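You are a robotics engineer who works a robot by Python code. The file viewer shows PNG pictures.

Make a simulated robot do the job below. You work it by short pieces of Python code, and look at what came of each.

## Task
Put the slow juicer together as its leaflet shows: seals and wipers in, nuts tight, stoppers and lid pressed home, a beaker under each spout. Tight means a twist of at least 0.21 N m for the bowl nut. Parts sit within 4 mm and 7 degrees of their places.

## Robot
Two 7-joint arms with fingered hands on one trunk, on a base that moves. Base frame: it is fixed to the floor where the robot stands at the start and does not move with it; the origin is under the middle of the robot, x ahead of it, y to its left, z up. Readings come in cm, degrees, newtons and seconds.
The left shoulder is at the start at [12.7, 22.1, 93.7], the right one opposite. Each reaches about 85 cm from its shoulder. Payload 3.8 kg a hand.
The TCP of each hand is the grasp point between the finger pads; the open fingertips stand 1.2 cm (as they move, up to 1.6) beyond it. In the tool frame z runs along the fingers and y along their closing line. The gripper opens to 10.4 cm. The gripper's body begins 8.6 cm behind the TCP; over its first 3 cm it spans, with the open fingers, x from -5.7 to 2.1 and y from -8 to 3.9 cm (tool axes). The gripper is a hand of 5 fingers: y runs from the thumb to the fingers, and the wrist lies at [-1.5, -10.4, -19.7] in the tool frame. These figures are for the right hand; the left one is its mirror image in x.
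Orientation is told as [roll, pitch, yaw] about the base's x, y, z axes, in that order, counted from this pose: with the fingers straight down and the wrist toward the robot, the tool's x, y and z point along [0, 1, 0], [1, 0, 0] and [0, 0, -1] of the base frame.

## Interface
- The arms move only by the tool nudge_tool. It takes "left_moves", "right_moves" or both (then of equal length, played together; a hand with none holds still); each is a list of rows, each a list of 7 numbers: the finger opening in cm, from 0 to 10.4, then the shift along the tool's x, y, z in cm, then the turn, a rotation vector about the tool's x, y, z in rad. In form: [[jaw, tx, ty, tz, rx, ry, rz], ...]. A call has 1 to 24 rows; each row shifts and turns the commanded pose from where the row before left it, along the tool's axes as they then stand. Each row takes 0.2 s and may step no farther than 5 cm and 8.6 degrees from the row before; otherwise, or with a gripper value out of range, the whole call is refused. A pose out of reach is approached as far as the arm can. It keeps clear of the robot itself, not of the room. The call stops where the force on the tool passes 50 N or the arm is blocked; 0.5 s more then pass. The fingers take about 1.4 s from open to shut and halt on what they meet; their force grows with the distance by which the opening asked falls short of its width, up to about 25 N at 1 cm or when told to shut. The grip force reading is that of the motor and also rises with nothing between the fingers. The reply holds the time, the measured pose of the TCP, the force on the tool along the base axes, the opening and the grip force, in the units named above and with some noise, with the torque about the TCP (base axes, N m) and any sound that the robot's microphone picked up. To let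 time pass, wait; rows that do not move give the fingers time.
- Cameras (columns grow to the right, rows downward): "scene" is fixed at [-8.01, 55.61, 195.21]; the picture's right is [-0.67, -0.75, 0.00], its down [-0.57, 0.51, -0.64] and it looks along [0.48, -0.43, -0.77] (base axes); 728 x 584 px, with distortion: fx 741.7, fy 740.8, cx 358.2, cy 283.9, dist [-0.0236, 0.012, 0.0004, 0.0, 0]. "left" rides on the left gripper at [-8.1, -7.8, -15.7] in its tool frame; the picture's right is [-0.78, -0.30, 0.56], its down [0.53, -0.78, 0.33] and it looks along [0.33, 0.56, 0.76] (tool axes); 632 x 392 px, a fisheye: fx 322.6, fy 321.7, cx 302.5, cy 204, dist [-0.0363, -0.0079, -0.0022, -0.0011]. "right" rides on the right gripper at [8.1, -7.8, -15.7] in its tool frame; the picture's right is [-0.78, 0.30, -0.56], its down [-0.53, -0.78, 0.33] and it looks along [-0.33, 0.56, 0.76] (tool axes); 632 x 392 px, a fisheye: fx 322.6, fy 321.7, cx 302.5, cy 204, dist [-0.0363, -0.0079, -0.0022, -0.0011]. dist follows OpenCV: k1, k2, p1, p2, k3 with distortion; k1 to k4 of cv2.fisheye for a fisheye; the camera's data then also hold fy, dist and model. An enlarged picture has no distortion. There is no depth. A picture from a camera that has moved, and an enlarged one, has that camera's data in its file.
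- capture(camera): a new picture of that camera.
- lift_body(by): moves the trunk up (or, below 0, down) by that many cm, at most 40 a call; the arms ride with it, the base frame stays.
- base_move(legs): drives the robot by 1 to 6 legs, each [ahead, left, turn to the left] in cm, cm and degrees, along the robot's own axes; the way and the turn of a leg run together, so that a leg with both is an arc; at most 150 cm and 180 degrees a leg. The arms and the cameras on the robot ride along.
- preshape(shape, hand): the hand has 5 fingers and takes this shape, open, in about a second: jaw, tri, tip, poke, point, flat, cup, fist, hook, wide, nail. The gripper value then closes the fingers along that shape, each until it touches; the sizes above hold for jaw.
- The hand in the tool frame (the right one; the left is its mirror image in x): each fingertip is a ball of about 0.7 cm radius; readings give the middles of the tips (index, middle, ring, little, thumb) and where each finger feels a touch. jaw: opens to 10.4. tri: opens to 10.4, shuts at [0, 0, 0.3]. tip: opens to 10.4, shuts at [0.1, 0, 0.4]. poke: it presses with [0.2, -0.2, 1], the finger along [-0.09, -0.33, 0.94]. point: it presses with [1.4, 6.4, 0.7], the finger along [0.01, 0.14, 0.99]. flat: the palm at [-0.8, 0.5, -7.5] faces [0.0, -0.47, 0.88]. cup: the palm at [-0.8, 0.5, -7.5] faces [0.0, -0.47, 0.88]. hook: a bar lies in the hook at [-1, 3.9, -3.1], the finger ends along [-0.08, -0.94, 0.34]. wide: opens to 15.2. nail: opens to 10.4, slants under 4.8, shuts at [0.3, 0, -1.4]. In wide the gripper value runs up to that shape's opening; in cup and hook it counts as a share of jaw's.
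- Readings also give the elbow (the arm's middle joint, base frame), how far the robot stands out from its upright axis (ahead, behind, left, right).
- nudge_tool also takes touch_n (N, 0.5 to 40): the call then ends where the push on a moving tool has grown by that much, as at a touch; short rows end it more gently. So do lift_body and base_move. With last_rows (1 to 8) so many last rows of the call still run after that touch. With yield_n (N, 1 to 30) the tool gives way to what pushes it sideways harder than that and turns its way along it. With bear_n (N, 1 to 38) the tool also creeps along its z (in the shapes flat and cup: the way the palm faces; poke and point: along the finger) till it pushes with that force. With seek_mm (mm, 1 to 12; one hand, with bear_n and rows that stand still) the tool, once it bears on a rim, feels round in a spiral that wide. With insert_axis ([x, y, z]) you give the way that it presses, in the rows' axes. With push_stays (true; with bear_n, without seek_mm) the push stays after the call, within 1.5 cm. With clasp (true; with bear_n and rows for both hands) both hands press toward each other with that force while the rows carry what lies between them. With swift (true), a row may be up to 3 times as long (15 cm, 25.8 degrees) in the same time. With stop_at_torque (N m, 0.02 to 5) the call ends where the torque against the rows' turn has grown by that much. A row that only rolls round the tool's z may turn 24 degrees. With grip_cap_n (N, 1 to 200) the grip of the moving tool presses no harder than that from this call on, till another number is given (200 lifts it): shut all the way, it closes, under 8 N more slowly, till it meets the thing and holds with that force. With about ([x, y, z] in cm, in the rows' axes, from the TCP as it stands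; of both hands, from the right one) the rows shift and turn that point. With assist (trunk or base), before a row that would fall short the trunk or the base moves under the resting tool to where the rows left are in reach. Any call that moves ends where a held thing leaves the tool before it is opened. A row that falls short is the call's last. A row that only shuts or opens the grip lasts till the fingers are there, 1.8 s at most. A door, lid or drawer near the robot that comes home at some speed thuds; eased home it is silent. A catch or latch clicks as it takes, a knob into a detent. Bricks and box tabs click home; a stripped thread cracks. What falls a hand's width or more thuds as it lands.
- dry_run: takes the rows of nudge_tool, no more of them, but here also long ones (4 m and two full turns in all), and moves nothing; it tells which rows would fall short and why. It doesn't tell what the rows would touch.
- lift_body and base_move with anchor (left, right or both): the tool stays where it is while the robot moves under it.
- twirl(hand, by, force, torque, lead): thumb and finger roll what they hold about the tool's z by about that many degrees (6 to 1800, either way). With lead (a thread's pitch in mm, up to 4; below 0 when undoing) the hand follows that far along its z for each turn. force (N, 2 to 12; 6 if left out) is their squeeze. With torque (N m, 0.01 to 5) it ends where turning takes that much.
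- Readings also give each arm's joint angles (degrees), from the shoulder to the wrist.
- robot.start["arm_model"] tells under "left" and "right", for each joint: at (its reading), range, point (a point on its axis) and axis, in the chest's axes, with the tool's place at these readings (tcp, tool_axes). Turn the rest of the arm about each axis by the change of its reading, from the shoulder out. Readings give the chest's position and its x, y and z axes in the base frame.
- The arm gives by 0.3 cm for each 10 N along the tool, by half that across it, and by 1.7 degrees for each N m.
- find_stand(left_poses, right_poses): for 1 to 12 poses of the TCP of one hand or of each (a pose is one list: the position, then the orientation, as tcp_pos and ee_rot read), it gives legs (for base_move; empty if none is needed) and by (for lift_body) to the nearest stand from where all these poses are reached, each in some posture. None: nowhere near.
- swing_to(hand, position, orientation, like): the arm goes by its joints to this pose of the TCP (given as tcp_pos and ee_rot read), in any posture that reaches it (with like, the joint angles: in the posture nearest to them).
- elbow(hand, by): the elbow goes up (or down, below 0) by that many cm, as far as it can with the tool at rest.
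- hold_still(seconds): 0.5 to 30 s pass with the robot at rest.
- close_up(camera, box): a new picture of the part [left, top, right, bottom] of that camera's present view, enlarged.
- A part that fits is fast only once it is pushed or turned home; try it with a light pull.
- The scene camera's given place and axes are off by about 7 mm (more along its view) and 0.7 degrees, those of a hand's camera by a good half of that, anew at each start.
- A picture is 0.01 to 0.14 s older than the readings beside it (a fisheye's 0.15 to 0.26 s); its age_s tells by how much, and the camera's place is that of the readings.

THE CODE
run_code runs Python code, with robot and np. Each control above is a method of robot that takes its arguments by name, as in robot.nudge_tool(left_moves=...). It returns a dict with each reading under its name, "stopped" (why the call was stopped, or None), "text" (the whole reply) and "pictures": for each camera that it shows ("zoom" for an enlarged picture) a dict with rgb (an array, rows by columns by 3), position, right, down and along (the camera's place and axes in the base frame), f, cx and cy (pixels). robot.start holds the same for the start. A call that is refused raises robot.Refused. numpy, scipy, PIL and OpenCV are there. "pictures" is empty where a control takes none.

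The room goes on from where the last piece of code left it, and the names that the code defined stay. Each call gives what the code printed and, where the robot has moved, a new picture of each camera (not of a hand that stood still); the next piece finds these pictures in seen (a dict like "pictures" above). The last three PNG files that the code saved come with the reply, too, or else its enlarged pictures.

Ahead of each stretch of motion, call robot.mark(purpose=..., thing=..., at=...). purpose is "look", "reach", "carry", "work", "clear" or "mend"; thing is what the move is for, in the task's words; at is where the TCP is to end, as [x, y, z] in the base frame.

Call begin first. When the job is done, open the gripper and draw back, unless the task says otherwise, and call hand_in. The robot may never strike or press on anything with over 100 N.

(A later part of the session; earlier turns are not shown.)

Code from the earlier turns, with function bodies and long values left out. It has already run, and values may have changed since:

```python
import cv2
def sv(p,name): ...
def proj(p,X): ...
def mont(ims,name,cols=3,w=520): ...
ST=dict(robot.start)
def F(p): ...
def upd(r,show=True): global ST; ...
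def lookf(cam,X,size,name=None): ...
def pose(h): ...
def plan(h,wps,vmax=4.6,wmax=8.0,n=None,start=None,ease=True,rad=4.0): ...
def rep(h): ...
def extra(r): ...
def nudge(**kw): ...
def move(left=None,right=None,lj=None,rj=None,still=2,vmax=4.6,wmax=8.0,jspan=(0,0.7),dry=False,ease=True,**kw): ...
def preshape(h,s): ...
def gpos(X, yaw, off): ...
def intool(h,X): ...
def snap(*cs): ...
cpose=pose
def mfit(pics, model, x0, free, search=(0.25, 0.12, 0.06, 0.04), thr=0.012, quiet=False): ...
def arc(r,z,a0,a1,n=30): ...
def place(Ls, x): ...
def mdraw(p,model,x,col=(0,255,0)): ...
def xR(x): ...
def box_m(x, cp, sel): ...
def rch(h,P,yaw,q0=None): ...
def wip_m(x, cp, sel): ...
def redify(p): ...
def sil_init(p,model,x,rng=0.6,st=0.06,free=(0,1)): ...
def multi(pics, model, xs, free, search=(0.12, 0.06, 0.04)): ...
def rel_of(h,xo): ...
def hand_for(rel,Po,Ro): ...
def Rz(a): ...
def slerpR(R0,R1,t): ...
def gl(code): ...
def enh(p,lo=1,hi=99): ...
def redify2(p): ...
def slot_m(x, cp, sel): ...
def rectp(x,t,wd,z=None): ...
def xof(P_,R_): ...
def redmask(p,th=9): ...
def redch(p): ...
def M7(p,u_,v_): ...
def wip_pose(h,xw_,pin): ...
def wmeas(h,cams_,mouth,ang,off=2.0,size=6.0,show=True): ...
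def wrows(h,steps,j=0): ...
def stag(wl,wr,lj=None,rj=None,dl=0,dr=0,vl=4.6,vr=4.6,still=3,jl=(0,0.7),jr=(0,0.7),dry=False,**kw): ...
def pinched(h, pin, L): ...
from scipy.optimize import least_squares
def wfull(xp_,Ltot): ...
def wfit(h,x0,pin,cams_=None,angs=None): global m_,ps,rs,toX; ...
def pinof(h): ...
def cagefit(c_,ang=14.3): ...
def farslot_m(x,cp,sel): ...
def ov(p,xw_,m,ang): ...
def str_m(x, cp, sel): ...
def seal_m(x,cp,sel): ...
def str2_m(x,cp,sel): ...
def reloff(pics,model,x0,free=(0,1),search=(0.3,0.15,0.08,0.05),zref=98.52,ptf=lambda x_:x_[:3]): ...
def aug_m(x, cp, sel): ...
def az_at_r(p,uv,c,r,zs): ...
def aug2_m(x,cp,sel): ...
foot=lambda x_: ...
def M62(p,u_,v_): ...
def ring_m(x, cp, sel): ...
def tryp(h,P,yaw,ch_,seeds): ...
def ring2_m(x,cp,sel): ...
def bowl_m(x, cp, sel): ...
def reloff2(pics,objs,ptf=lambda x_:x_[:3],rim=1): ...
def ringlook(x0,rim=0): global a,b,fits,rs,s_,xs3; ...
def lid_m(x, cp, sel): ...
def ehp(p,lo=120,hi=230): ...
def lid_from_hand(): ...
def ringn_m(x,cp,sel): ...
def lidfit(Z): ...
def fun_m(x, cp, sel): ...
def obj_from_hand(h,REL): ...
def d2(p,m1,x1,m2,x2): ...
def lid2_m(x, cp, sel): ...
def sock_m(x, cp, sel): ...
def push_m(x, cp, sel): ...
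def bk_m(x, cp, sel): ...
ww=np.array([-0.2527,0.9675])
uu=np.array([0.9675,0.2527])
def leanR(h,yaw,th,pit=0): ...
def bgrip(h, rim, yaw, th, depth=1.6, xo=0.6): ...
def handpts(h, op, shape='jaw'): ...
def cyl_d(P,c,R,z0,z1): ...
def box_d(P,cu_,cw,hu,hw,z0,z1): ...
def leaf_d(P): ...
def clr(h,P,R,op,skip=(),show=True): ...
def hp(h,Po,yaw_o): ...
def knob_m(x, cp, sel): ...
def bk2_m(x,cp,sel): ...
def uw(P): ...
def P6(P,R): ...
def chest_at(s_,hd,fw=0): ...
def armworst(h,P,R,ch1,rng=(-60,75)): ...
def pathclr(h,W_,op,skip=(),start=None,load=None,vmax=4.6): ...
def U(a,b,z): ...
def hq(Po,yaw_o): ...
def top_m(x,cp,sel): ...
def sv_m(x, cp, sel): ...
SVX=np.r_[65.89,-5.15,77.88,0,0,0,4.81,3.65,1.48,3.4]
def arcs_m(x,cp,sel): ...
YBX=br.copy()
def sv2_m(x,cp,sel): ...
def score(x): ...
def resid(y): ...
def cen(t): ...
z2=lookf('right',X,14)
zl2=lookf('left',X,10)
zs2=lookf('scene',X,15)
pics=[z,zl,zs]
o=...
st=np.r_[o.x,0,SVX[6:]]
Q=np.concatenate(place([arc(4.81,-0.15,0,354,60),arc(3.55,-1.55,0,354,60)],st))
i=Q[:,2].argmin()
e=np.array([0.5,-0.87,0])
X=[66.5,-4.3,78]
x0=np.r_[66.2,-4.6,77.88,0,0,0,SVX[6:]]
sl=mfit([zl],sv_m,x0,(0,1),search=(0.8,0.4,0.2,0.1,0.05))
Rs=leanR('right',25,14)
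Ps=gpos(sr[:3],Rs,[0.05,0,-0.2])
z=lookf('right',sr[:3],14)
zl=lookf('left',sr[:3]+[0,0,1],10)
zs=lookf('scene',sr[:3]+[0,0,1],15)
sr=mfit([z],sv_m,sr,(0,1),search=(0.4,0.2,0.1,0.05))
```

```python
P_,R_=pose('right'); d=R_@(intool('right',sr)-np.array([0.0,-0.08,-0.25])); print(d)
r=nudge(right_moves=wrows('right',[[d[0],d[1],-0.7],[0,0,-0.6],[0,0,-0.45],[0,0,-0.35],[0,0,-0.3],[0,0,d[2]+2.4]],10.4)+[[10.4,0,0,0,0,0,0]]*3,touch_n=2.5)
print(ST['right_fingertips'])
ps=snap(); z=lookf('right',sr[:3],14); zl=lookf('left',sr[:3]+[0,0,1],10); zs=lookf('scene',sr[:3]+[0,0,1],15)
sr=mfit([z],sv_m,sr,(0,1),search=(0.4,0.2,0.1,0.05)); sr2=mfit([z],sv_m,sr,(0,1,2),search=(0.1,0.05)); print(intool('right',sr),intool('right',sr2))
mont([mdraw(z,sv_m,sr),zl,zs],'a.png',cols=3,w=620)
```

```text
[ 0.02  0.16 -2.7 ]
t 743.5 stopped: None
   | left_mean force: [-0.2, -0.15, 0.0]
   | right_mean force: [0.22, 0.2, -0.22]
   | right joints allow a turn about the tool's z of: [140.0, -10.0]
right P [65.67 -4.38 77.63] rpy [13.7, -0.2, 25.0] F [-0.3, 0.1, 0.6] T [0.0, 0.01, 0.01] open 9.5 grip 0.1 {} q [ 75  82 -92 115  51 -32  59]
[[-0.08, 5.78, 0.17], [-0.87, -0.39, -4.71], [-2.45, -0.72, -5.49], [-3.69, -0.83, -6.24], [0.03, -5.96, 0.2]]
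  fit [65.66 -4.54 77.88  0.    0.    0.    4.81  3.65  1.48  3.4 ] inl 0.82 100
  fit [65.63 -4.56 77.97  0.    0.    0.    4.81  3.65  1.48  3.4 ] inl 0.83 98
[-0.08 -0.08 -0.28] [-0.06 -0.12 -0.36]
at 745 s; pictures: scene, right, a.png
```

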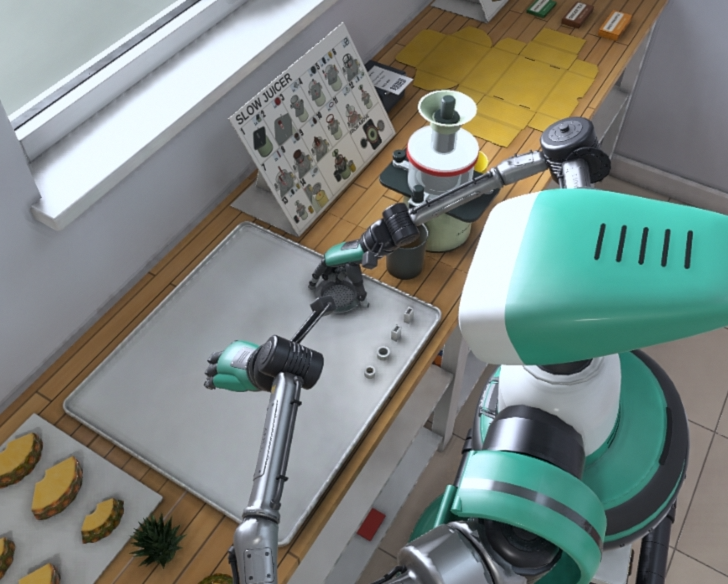

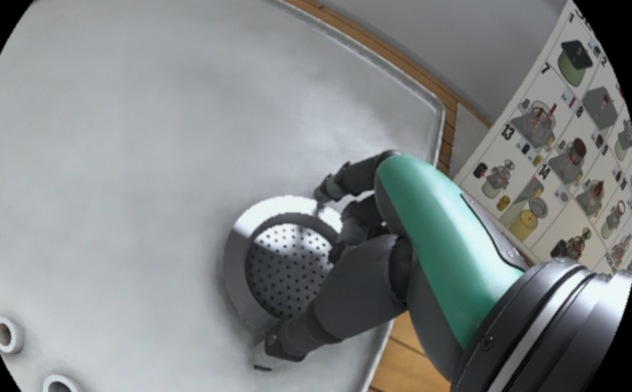

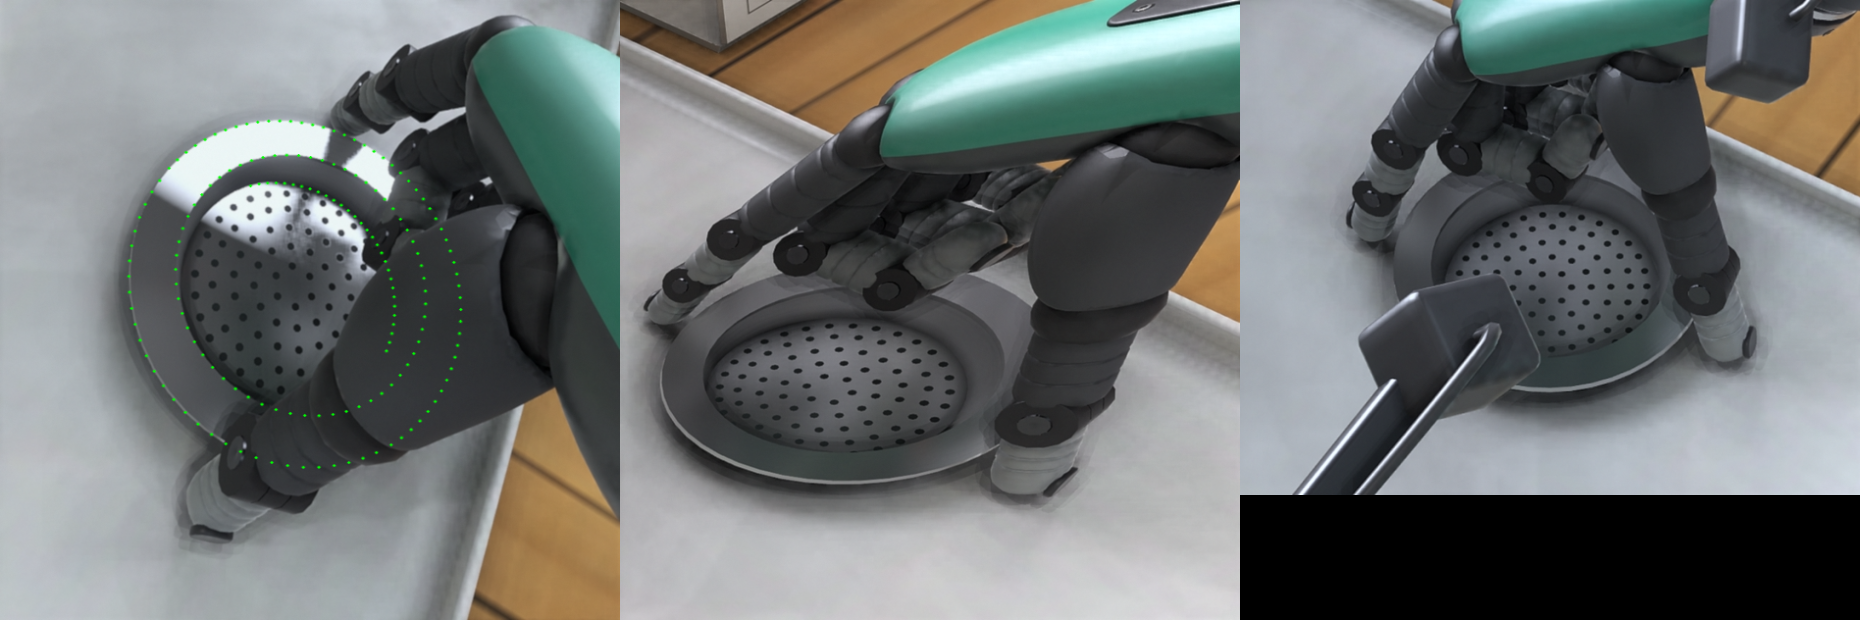

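```python
P_,R_=cpose('right'); tips=np.array(ST['right_fingertips'])[[0,4]]; Tw=P_+tips@R_.T
ims=[]
for c in ('right','scene'):
    for T_ in Tw:
        p=lookf(c,T_,4.5 if c=='right' else 5); q=F(p); im_=p['rgb'].copy(); v=T_-q['position']; v/=np.linalg.norm(v); a=np.cross(v,[0,0,1]); a/=np.linalg.norm(a); b=np.cross(v,a); an=np.radians(np.arange(0,360,8))
        for uv in proj(q,T_+0.72*(np.cos(an)[:,None]*a+np.sin(an)[:,None]*b)): cv2.circle(im_,(int(uv[0]),int(uv[1])),2,(255,0,0),-1)
        pp=dict(p); pp['rgb']=im_; ims.append(mdraw(pp,sv_m,sr))
mont(ims,'a.png',cols=4,w=480)
```

```text
at 747 s; pictures: a.png
```

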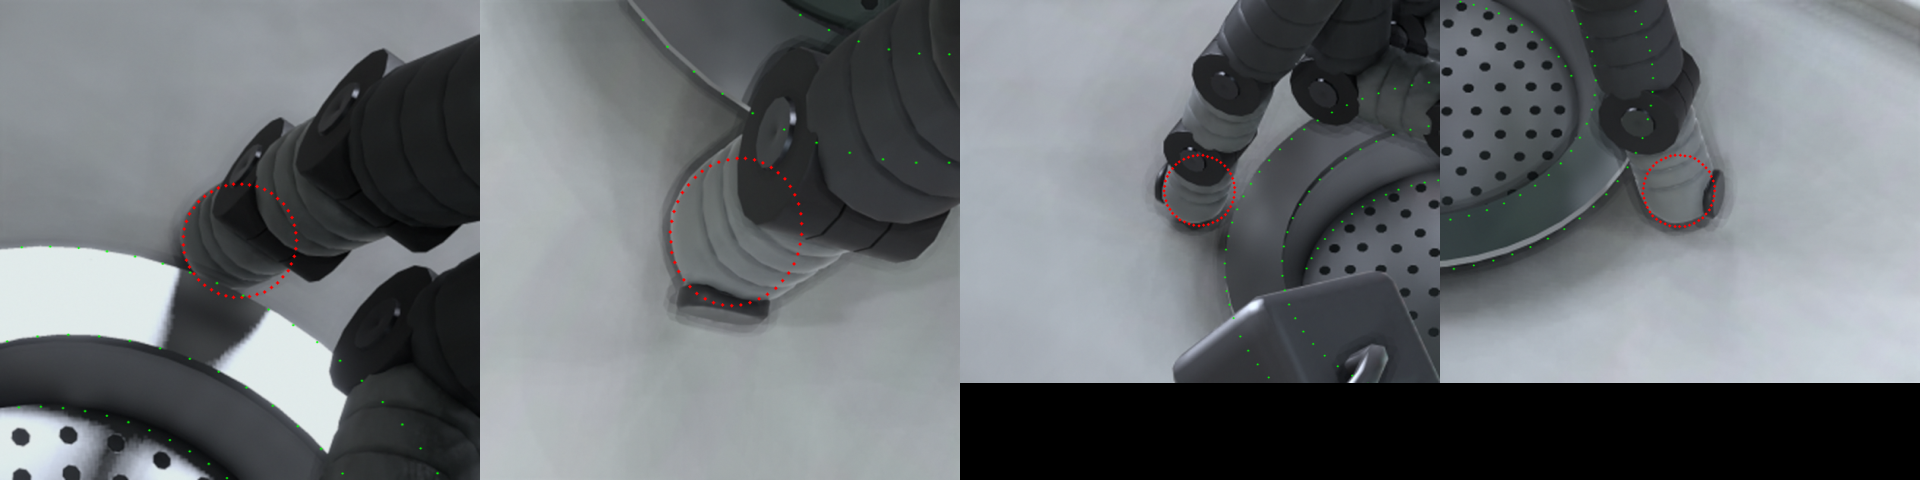

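```python
r=nudge(right_moves=[[8.7,0,0,0,0,0,0]]*3,grip_cap_n=5)
print(ST['right_fingertips'])
REL=rel_of('right',sr)
robot.mark(purpose='carry',thing='sieve',at=[70.0,-46.5,86.0])
r=nudge(right_moves=wrows('right',[[0,0,0.3],[0,0,0.5],[0,0,0.7],[0,0,0.5]],8.7)+[[8.7,0,0,0,0,0,0]]*3)
print(ST['right_fingertips'])
ps=snap('right','left'); x0=np.r_[obj_from_hand('right',REL),SVX[6:]]
z=lookf('right',x0[:3],14); zl=lookf('left',x0[:3],10); z2=lookf('right',x0[:3],14)
for p in (z,z2):
    s_=mfit([p],sv_m,x0,(0,1),search=(0.5,0.25,0.1,0.05),quiet=True); s2_=mfit([p],sv_m,s_,(0,1,2,3,4),search=(0.3,0.15,0.08,0.05)); print(intool('right',s2_))
mont([z,zl,mdraw(z2,sv_m,s2_)],'a.png',cols=3,w=620)
```

```text
t 750.5 stopped: None
   | left_mean force: [-0.07, -0.08, 0.1]
   | right_mean force: [0.05, 0.21, 0.72]
   | right_touch: [[-0.02, 4.62, -0.26], -, -, -, [0.13, -4.88, -0.32]]
   | right joints allow a turn about the tool's z of: [140.0, -10.0]
right P [65.68 -4.38 77.66] rpy [13.7, -0.2, 25.0] F [-0.4, 0.2, 0.6] T [0.01, -0.01, 0.03] open 9.11 grip 4.8 {'right_touch': [[-0.02, 4.62, -0.26], None, None, None, [0.13, -4.88, -0.32]]} q [ 75  82 -92 115  51 -32  59]
[[-0.02, 5.07, 0.4], [-0.89, -0.53, -5.42], [-2.55, -0.72, -6.24], [-3.59, -0.86, -6.72], [-0.02, -5.67, 0.25]]
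t 752.2 stopped: None
   | left_mean force: [0.03, -0.14, 0.11]
   | right_mean force: [-0.23, -0.67, -0.24]
   | right_touch: [[0.1, 4.67, -0.2], -, -, -, [-0.02, -4.79, -0.27]]
   | right joints allow a turn about the tool's z of: [140.0, -10.0]
right P [65.78 -4.5  79.52] rpy [13.7, -0.3, 25.0] F [0.6, 0.0, -1.0] T [-0.01, 0.0, -0.04] open 9.11 grip 4.8 {'right_touch': [[0.1, 4.67, -0.2], None, None, None, [-0.02, -4.79, -0.27]]} q [ 77  84 -91 117  54 -35  56]
[[-0.02, 5.07, 0.4], [-0.9, -0.33, -5.68], [-2.44, -0.66, -6.28], [-3.7, -0.65, -6.84], [-0.02, -5.67, 0.25]]
  fit [65.75 -4.67 79.73  2.98  1.79  0.    4.81  3.65  1.48  3.4 ] inl 0.71 104
[-0.09 -0.1  -0.24]
  fit [65.82 -4.63 79.58  2.47  0.86  0.    4.81  3.65  1.48  3.4 ] inl 0.74 107
[-0.12 -0.02 -0.09]
at 753 s; pictures: scene, right, a.png
```

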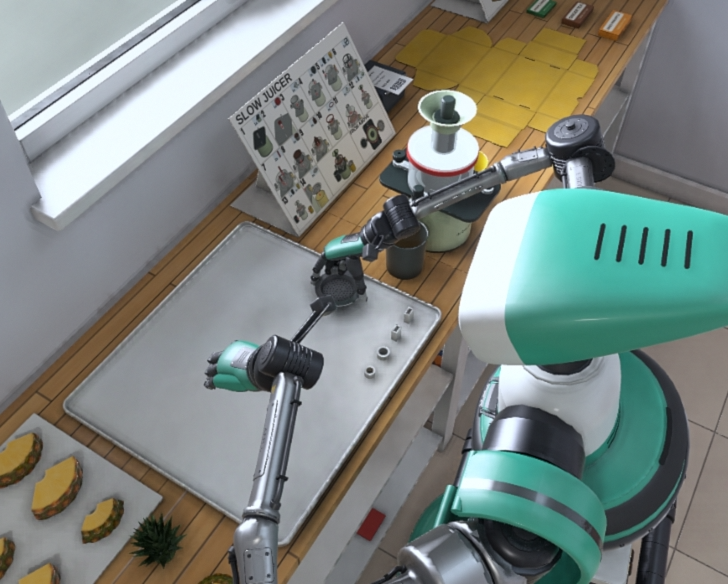

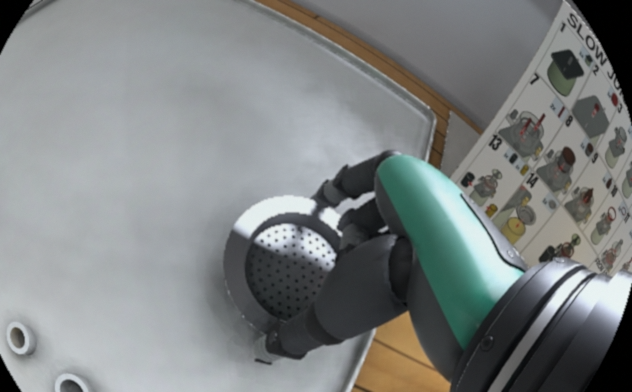

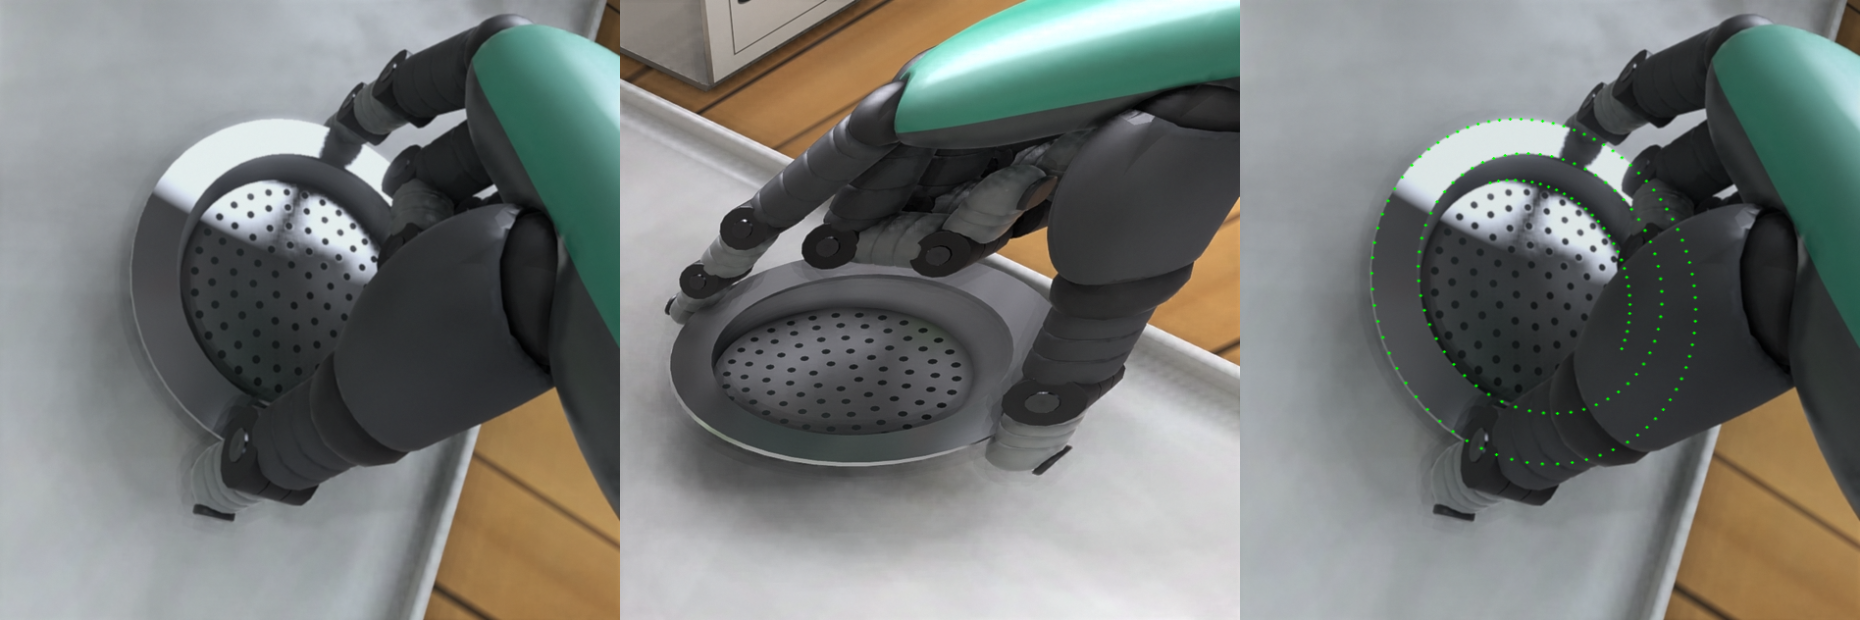

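```python
P_,R_=pose('right'); REL=(R_*0+np.eye(3))@(R_@np.array([0.09,0.07,0.22])),R_   # TCP relative to the sieve's centre, sieve level
Wa=[(*hq([65.3,-5,88],3),4),(*hq([56,-13,100],18),8),(*hq([48.8,-35,102],15),8),(*hq([53.5,-50.5,99],2),7),hq(U(-2.0,-18.0,89.3),-4)]
print(len(plan('right',Wa,4.0)))
pathclr('right',Wa,9.2,skip=('top',),load=(REL,4.81,1.6),vmax=4.0)
Wb=[(*hq(U(-0.3,-16.0,88.5),-4),1.5),hq(U(-0.1,-13.3,88.2),-4)]
pathclr('right',Wb,9.2,skip=('top',),load=(REL,4.81,1.6),vmax=1.5,start=Wa[-1])
clr('right',*hq(U(-0.1,-13.3,86.1),-4),10.4,skip=('yb',))
r=move(right=Wa[:-1]+[(*Wa[-1],1)]+Wb,dry=True)
```

```text
22
[66 -5 82] db5.8 d37 arm6.7 load db7.1
[65 -5 86] db7.7 d36 arm7.5 load db6.8
[64 -6 89] db8.1 d34 arm7.9 load db5.8
[62 -8 92] db8.3 d33 arm8.1 load db5.6
[60 -9 95] funnel8.0 d31 arm8.2 load db7.2
[ 58 -12  97] funnel7.8 d30 arm8.6 load spouts8.1
[ 56 -14  99] funnel7.0 d30 arm9.0 load stopD7.5
[ 54 -18 100] funnel6.0 d30 arm9.9 load stopD6.9
[ 53 -21 101] funnel4.6 d31 arm10.8 load bowl6.1
[ 52 -25 101] funnel3.3 d32 arm12.3 load bowl5.0
[ 51 -29 101] funnel2.6 d33 arm14.2 load bowl4.6
[ 50 -33 101] funnel2.3 d35 arm16.3 load bowl4.7
[ 50 -37 101] bowl3.2 d38 arm18.3 load bowl5.0
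[ 51 -40 101] bowl4.0 d41 arm20.0 load nutN25.6
[ 52 -44 100] nutN5.1 d44 arm21.6 load nutN5.2
[ 53 -47  99] nutN5.5 d47 arm22.6 load nutN5.3
[ 56 -50  97] nutN6.6 d50 arm21.7 load nutN5.4
[ 59 -51  95] spouts5.5 d52 arm20.0 load plate4.8
[ 62 -51  93] spouts3.0 d54 arm17.8 load spouts3.8
[ 66 -51  91] spouts3.4 d55 arm15.7 load spouts2.2
[ 68 -51  90] yb2.1 d57 arm14.3 load spouts1.9
[ 69 -51  89] yb1.7 d58 arm13.6 load yb1.2
[ 70 -51  89] yb1.5 d58 arm13.2 load yb1.0
[ 70 -49  88] yb1.1 d57 arm12.5 load yb0.6
[ 70 -48  88] yb0.8 d56 arm11.7 load yb0.3
[ 70 -47  88] yb0.6 d55 arm11.2 load yb0.2
[ 70 -46  88] yb0.6 d55 arm11.0 load yb0.3
   clear {'spouts': 2.6, 'stopY': 3.1, 'plate': 4.6, 'bowl': 4.7}
22 rows; every row is in reach
right fingertips at the last pose, as now bent (base frame): [[74.8, -44.4, 87.6], [70.5, -48.5, 93.3], [70.9, -50.2, 93.5], [71.2, -51.5, 93.7], [64.8, -48.3, 87.7]]
at 755 s; pictures: scene
```

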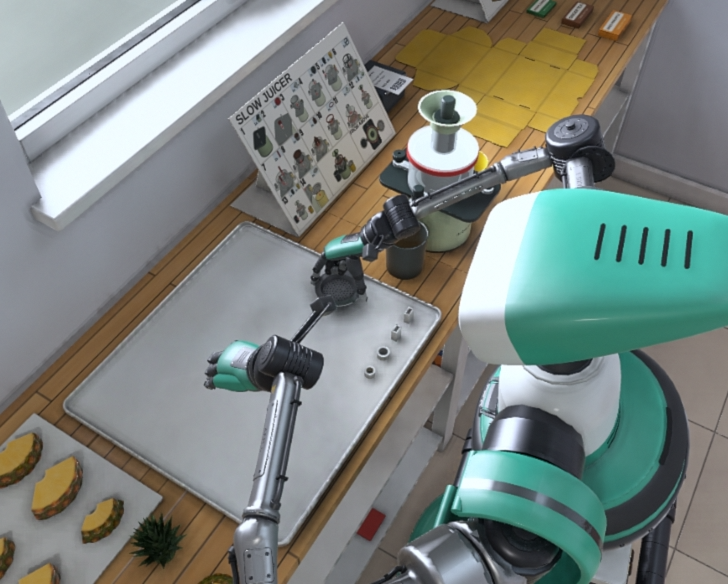

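```python
Wa[-1]=hq(U(-1.5,-18.0,89.4),-4)
Wa[-3]=(*hq([48.3,-35,102],15),8)
r=move(right=Wa,vmax=4.0,still=2)
print(ST['right_fingertips'])
ps=snap('right'); x0=np.r_[obj_from_hand('right',REL),SVX[6:]]; print(np.round(x0,2))
z=lookf('right',x0[:3]+[0,2,0],17)
s_=mfit([z],sv_m,x0,(0,1),search=(0.5,0.25,0.1,0.05),quiet=True); s2_=mfit([z],sv_m,s_,(0,1,2,3,4),search=(0.4,0.2,0.1,0.05)); print(intool('right',s2_))
yb=mfit([z],bk_m,YBX,(0,1),search=(0.3,0.15,0.08,0.05))
sv(d2(z,sv_m,s2_,bk_m,yb),'a.png')
```

```text
t 762.2 stopped: None
   | left_mean force: [0.17, -0.21, -0.19]
   | right_mean force: [0.52, -0.48, -0.75]
   | right_touch: [[-0.02, 4.61, -0.11], -, -, -, [0.01, -4.87, -0.1]]
   | right joints allow a turn about the tool's z of: [150.0, -20.0]
right P [ 69.85 -51.25  89.1 ] rpy [14.0, 0.1, 21.1] F [-0.1, 0.2, -0.2] T [-0.02, 0.03, -0.01] open 9.11 grip 4.9 {'right_touch': [[-0.02, 4.61, -0.11], None, None, None, [0.01, -4.87, -0.1]]} q [ 109  104 -104   53  128  -69  -49]
[[-0.02, 5.07, 0.4], [-0.9, -0.33, -5.68], [-2.44, -0.66, -6.28], [-3.7, -0.65, -6.84], [-0.02, -5.67, 0.25]]
[ 69.84 -51.41  89.29   0.14   0.48   0.     4.81   3.65   1.48   3.4 ]
  fit [ 69.65 -51.55  89.8    0.8    2.36   0.     4.81   3.65   1.48   3.4 ] inl 0.65 107
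[-0.03 -0.3  -0.73]
  fit [ 70.12 -46.54  85.98   0.     0.     0.     4.43   4.19  10.1    3.85] inl 0.66 99
at 763 s; pictures: scene, right, a.png
```

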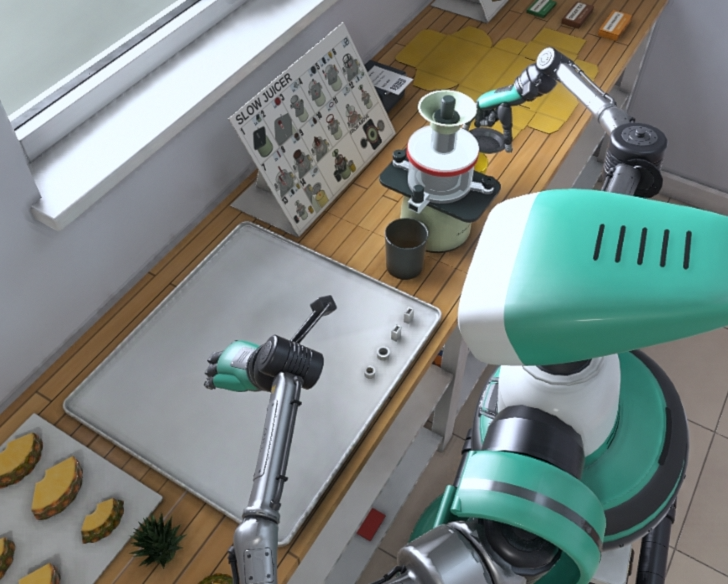

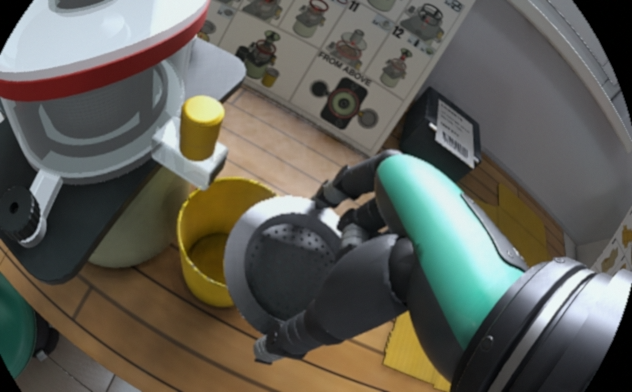

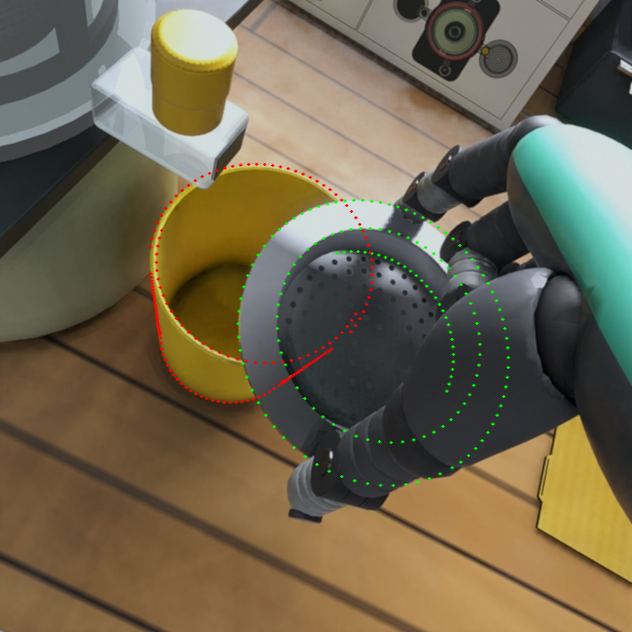

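```python
C=np.array([70.06,-46.53]); 
Wb=[(*hq(np.r_[C-2.8*ww-0.3*uu,88.5],-4),1.5),(*hq(np.r_[C,88.35],-4),0.5),hq(np.r_[C,86.95],-4)]
r=move(right=Wb,vmax=1.1,still=3,touch_n=2.5)
ps=snap('right'); x0=np.r_[obj_from_hand('right',REL),SVX[6:]]; print(np.round(x0,2))
z=lookf('right',x0[:3]+[0,1,-1],14)
s_=mfit([z],sv_m,x0-np.r_[0,0,0.1,np.zeros(7)],(0,1),search=(0.5,0.25,0.1,0.05)); s2_=mfit([z],sv_m,s_,(0,1,3,4),search=(0.3,0.15,0.08,0.05))
def bkb_m(x,cp,sel):
    Ls,sel=bk_m(x,cp,sel); return Ls[2:],sel
yb=mfit([z],bkb_m,np.r_[C,YBX[2:]],(0,1),search=(0.3,0.15,0.08,0.05))
sv(d2(z,sv_m,s2_,bk_m,yb),'a.png')
```

```text
t 766.8 stopped: stopped in row 5 (right hand): the force on the tool changed by as much as was asked; the commanded pose now lies on the row's line, as far along as the tool got
   | right_touch: [[0.01, 3.79, 0.61], -, -, -, [-0.01, -5.02, 1.11]]
   | right joints allow a turn about the tool's z of: [160.0, -30.0]
   | stopped in row 5 (right hand): the force on the tool changed by as much as was asked; the commanded pose now lies on the row's line, as far along as the tool got
right P [ 70.34 -48.02  88.43] rpy [13.7, -0.4, 21.1] F [-0.3, 0.8, 1.3] T [-0.01, 0.1, -0.02] open 9.11 grip 5.2 {'right_touch': [[0.01, 3.79, 0.61], None, None, None, [-0.01, -5.02, 1.11]]} q [ 108  107 -104   62  127  -63  -44]
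[ 70.32 -48.18  88.62   0.04  -0.09   0.     4.81   3.65   1.48   3.4 ]
  fit [ 70.34 -48.33  88.52   0.04  -0.09   0.     4.81   3.65   1.48   3.4 ] inl 0.62 52
  fit [ 70.34 -48.35  88.52   0.29  -1.13   0.     4.81   3.65   1.48   3.4 ] inl 0.60 55
  fit [ 69.98 -46.43  85.98   0.     0.     0.     4.43   4.19  10.1    3.85] inl 0.74 50
at 767 s; pictures: scene, right, a.png
```

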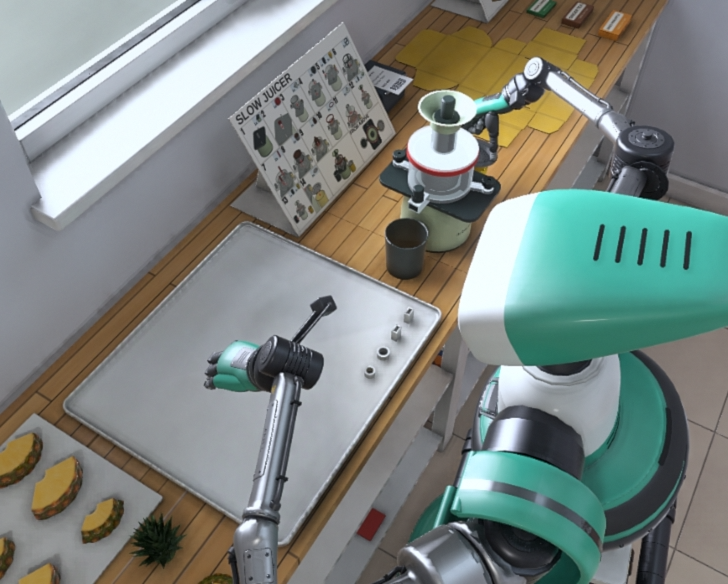

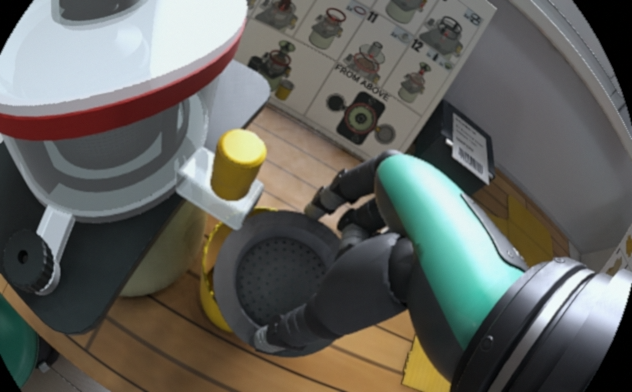

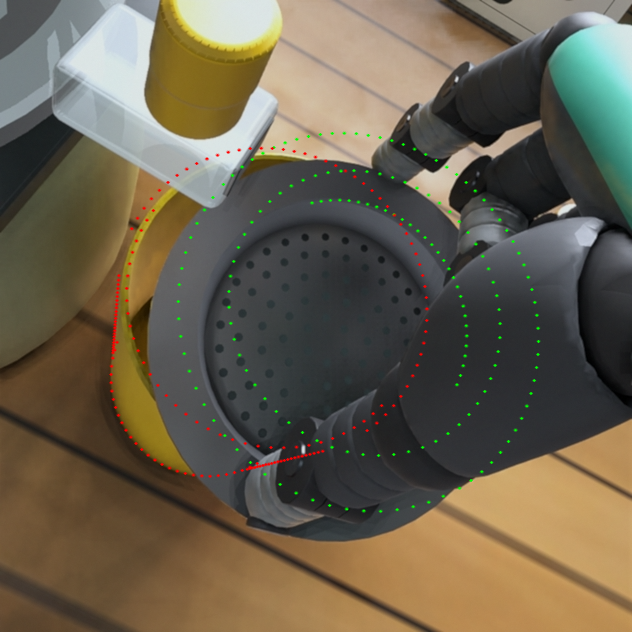

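```python
r=upd(robot.hold_still(seconds=0.5)); extra(r); rep('right'); print(ST['right_fingertips'])
ps=snap('right','scene'); X=[70,-47.5,86.5]
z=lookf('right',X,14); zs=lookf('scene',X,13)
mont([enh(z) if False else z,zs],'a.png',cols=2,w=900)
```

```text
t 769.8 stopped: None
   | left_mean force: [0.17, -0.18, -0.06]
   | right_mean force: [0.07, -0.06, 2.17]
   | right_touch: [[-0.02, 3.81, 0.58], -, -, -, [-0.12, -5.01, 1.09]]
right P [ 70.32 -48.02  88.41] rpy [13.8, -0.4, 21.0] F [0.2, 0.9, 3.0] T [-0.03, 0.1, -0.01] open 9.1 grip 4.7 {'right_touch': [[-0.02, 3.81, 0.58], None, None, None, [-0.12, -5.01, 1.09]]} q [ 108  107 -104   62  127  -63  -44]
[[0.08, 4.45, 0.5], [-0.9, -0.33, -5.68], [-2.44, -0.45, -6.47], [-3.71, -0.65, -6.86], [0.08, -4.99, 0.41]]
at 771 s; pictures: scene, a.png
```

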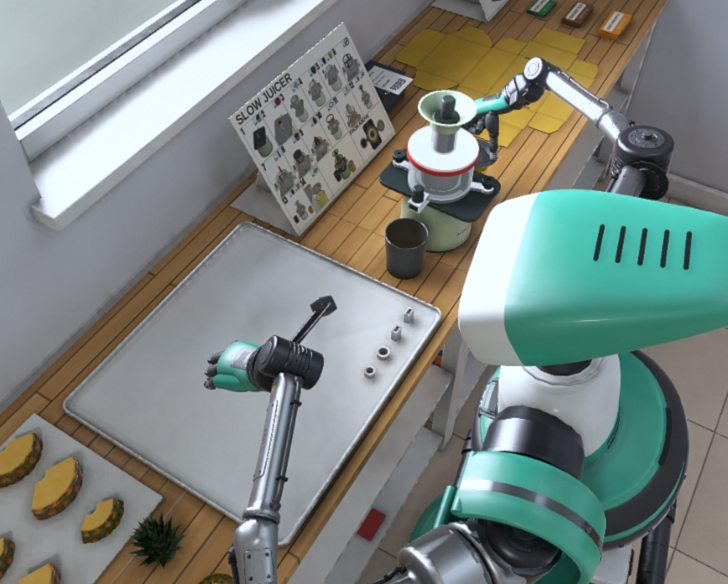

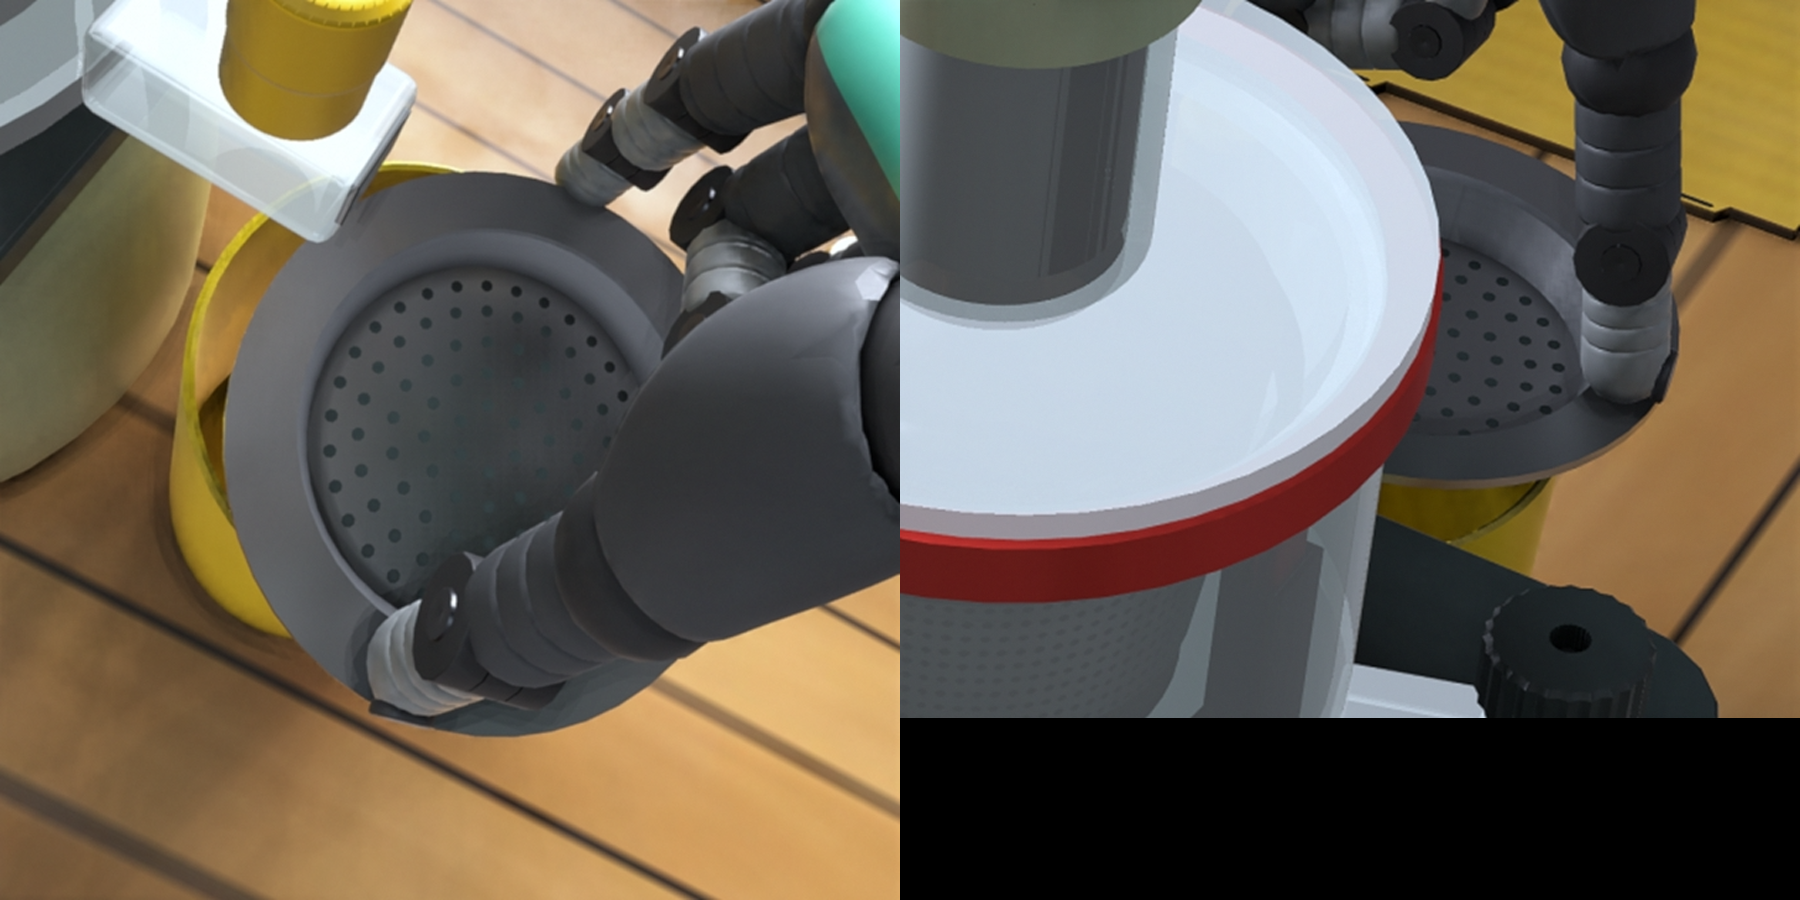

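```python
pics=[z,zs]; fp=[F(p) for p in pics]
PTS=[([(225,440),(240,345),(300,250),(400,190),(490,172),(560,183),(670,250),(245,570),(310,660),(430,728),(510,737),(590,718)],[(303,440),(325,345),(385,268),(460,230),(540,240),(620,290),(320,530),(365,595)],0),
([(1410,122),(1490,135),(1570,168),(1680,320),(1630,425),(1560,465),(1470,482),(1390,478)],[(1435,165),(1520,188),(1570,220),(1570,402),(1500,430),(1430,434)],900)]
def resid(y):
    x=np.r_[y,0,SVX[6:]]; L=place([arc(4.81,0,0,359.5,720),arc(3.65,0,0,359.5,720)],x); out=[]
    for p,q,(o,i_,off) in zip(pics,fp,PTS):
        k=max(p['rgb'].shape[:2])/900; sc=q['f']/np.linalg.norm(y[:3]-q['position'])
        for C_,pt in zip(L,(o,i_)):
            uv=proj(q,C_); pp=(np.array(pt,float)-[off,0])*k; out+=list(np.linalg.norm(pp[:,None]-uv[None],axis=2).min(1)/sc)
    return np.array(out)
o=least_squares(resid,[69.4,-48.3,87.6,2,-3],loss='soft_l1',f_scale=0.05,diff_step=1e-4); print(o.x,np.median(o.fun))
st=np.r_[o.x,0,SVX[6:]]
st2=mfit([z],sv_m,st,(0,1,3,4),search=(0.2,0.1,0.05))
yb=mfit([z],bkb_m,np.r_[C,YBX[2:]],(0,1),search=(0.3,0.15,0.08,0.05))
print('offset u,w',uw(st2)-uw(yb),uw(yb),'in tool',intool('right',st2))
mont([d2(z,sv_m,st2,bk_m,yb),d2(zs,sv_m,st2,bk_m,yb)],'a.png',cols=2,w=800)
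```

```text
[ 69.51 -48.42  87.73   1.47  -2.63] 0.04519111438404435
  fit [ 69.5  -48.35  87.73  -0.01  -3.06   0.     4.81   3.65   1.48   3.4 ] inl 0.66 105
  fit [ 69.97 -46.45  85.98   0.     0.     0.     4.43   4.19  10.1    3.85] inl 0.76 51
offset u,w [-0.93 -1.72] [ -0.13 -13.22] in tool [-0.17 -0.88  0.65]
at 771 s; pictures: a.png
```

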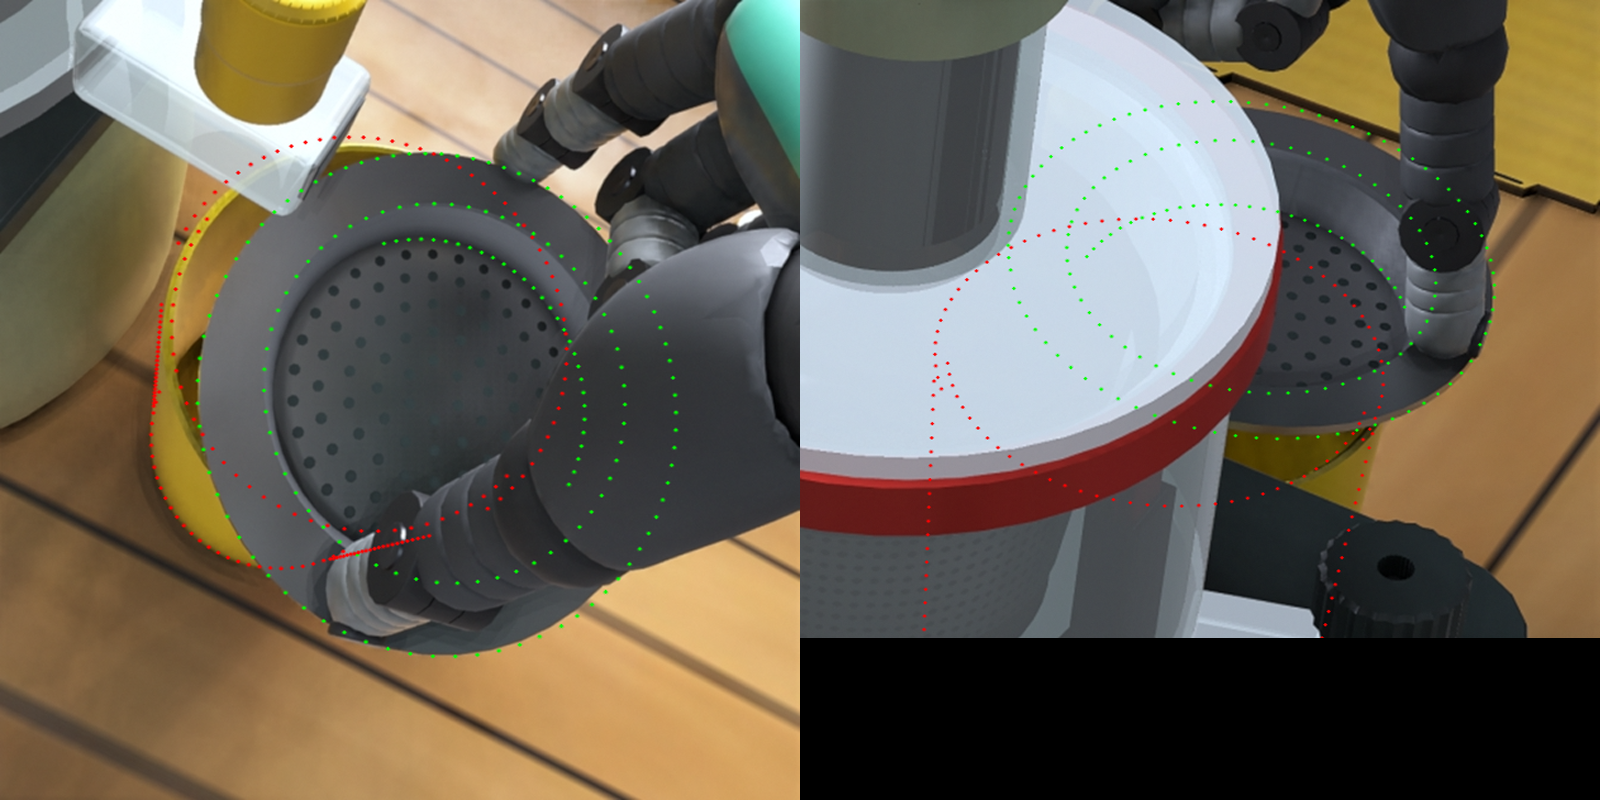

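```python
robot.mark(purpose='mend',thing='sieve',at=[70.8,-46.1,88.4])
def uwv(a,b,z=0): return np.r_[a*uu+b*ww,z]
steps=[uwv(0.04,0.12,0.03)]+[uwv(0.08,0.25)]*4+[uwv(0.16,0.2)]*3+[uwv(0.12,0.05)]
r=nudge(right_moves=wrows('right',steps,8.7)+[[8.7,0,0,0,0,0,0]]*3,touch_n=3)
print(ST['right_fingertips'])
ps=snap('right','scene'); X=[70,-47,86.5]
z=lookf('right',X,14); zs=lookf('scene',X,13)
mont([z,zs],'a.png',cols=2,w=900)
```

```text
t 773.5 stopped: None
   | left_mean force: [-0.35, 0.02, 0.18]
   | right_mean force: [-0.45, -0.7, 1.93]
   | right_touch: [[0.06, 3.71, 0.62], -, -, -, [-0.21, -5.07, 1.0]]
   | right joints allow a turn about the tool's z of: [160.0, -40.0]
right P [ 70.78 -46.08  88.33] rpy [13.7, -0.4, 21.0] F [-0.2, -0.5, 2.9] T [-0.03, 0.12, 0.05] open 9.09 grip 5.4 {'right_touch': [[0.06, 3.71, 0.62], None, None, None, [-0.21, -5.07, 1.0]]} q [ 107  107 -103   67  125  -61  -41]
[[0.09, 4.39, 0.56], [-0.9, -0.33, -5.68], [-2.44, -0.45, -6.47], [-3.71, -0.65, -6.86], [0.04, -4.97, 0.35]]
at 774 s; pictures: scene, right, a.png
```

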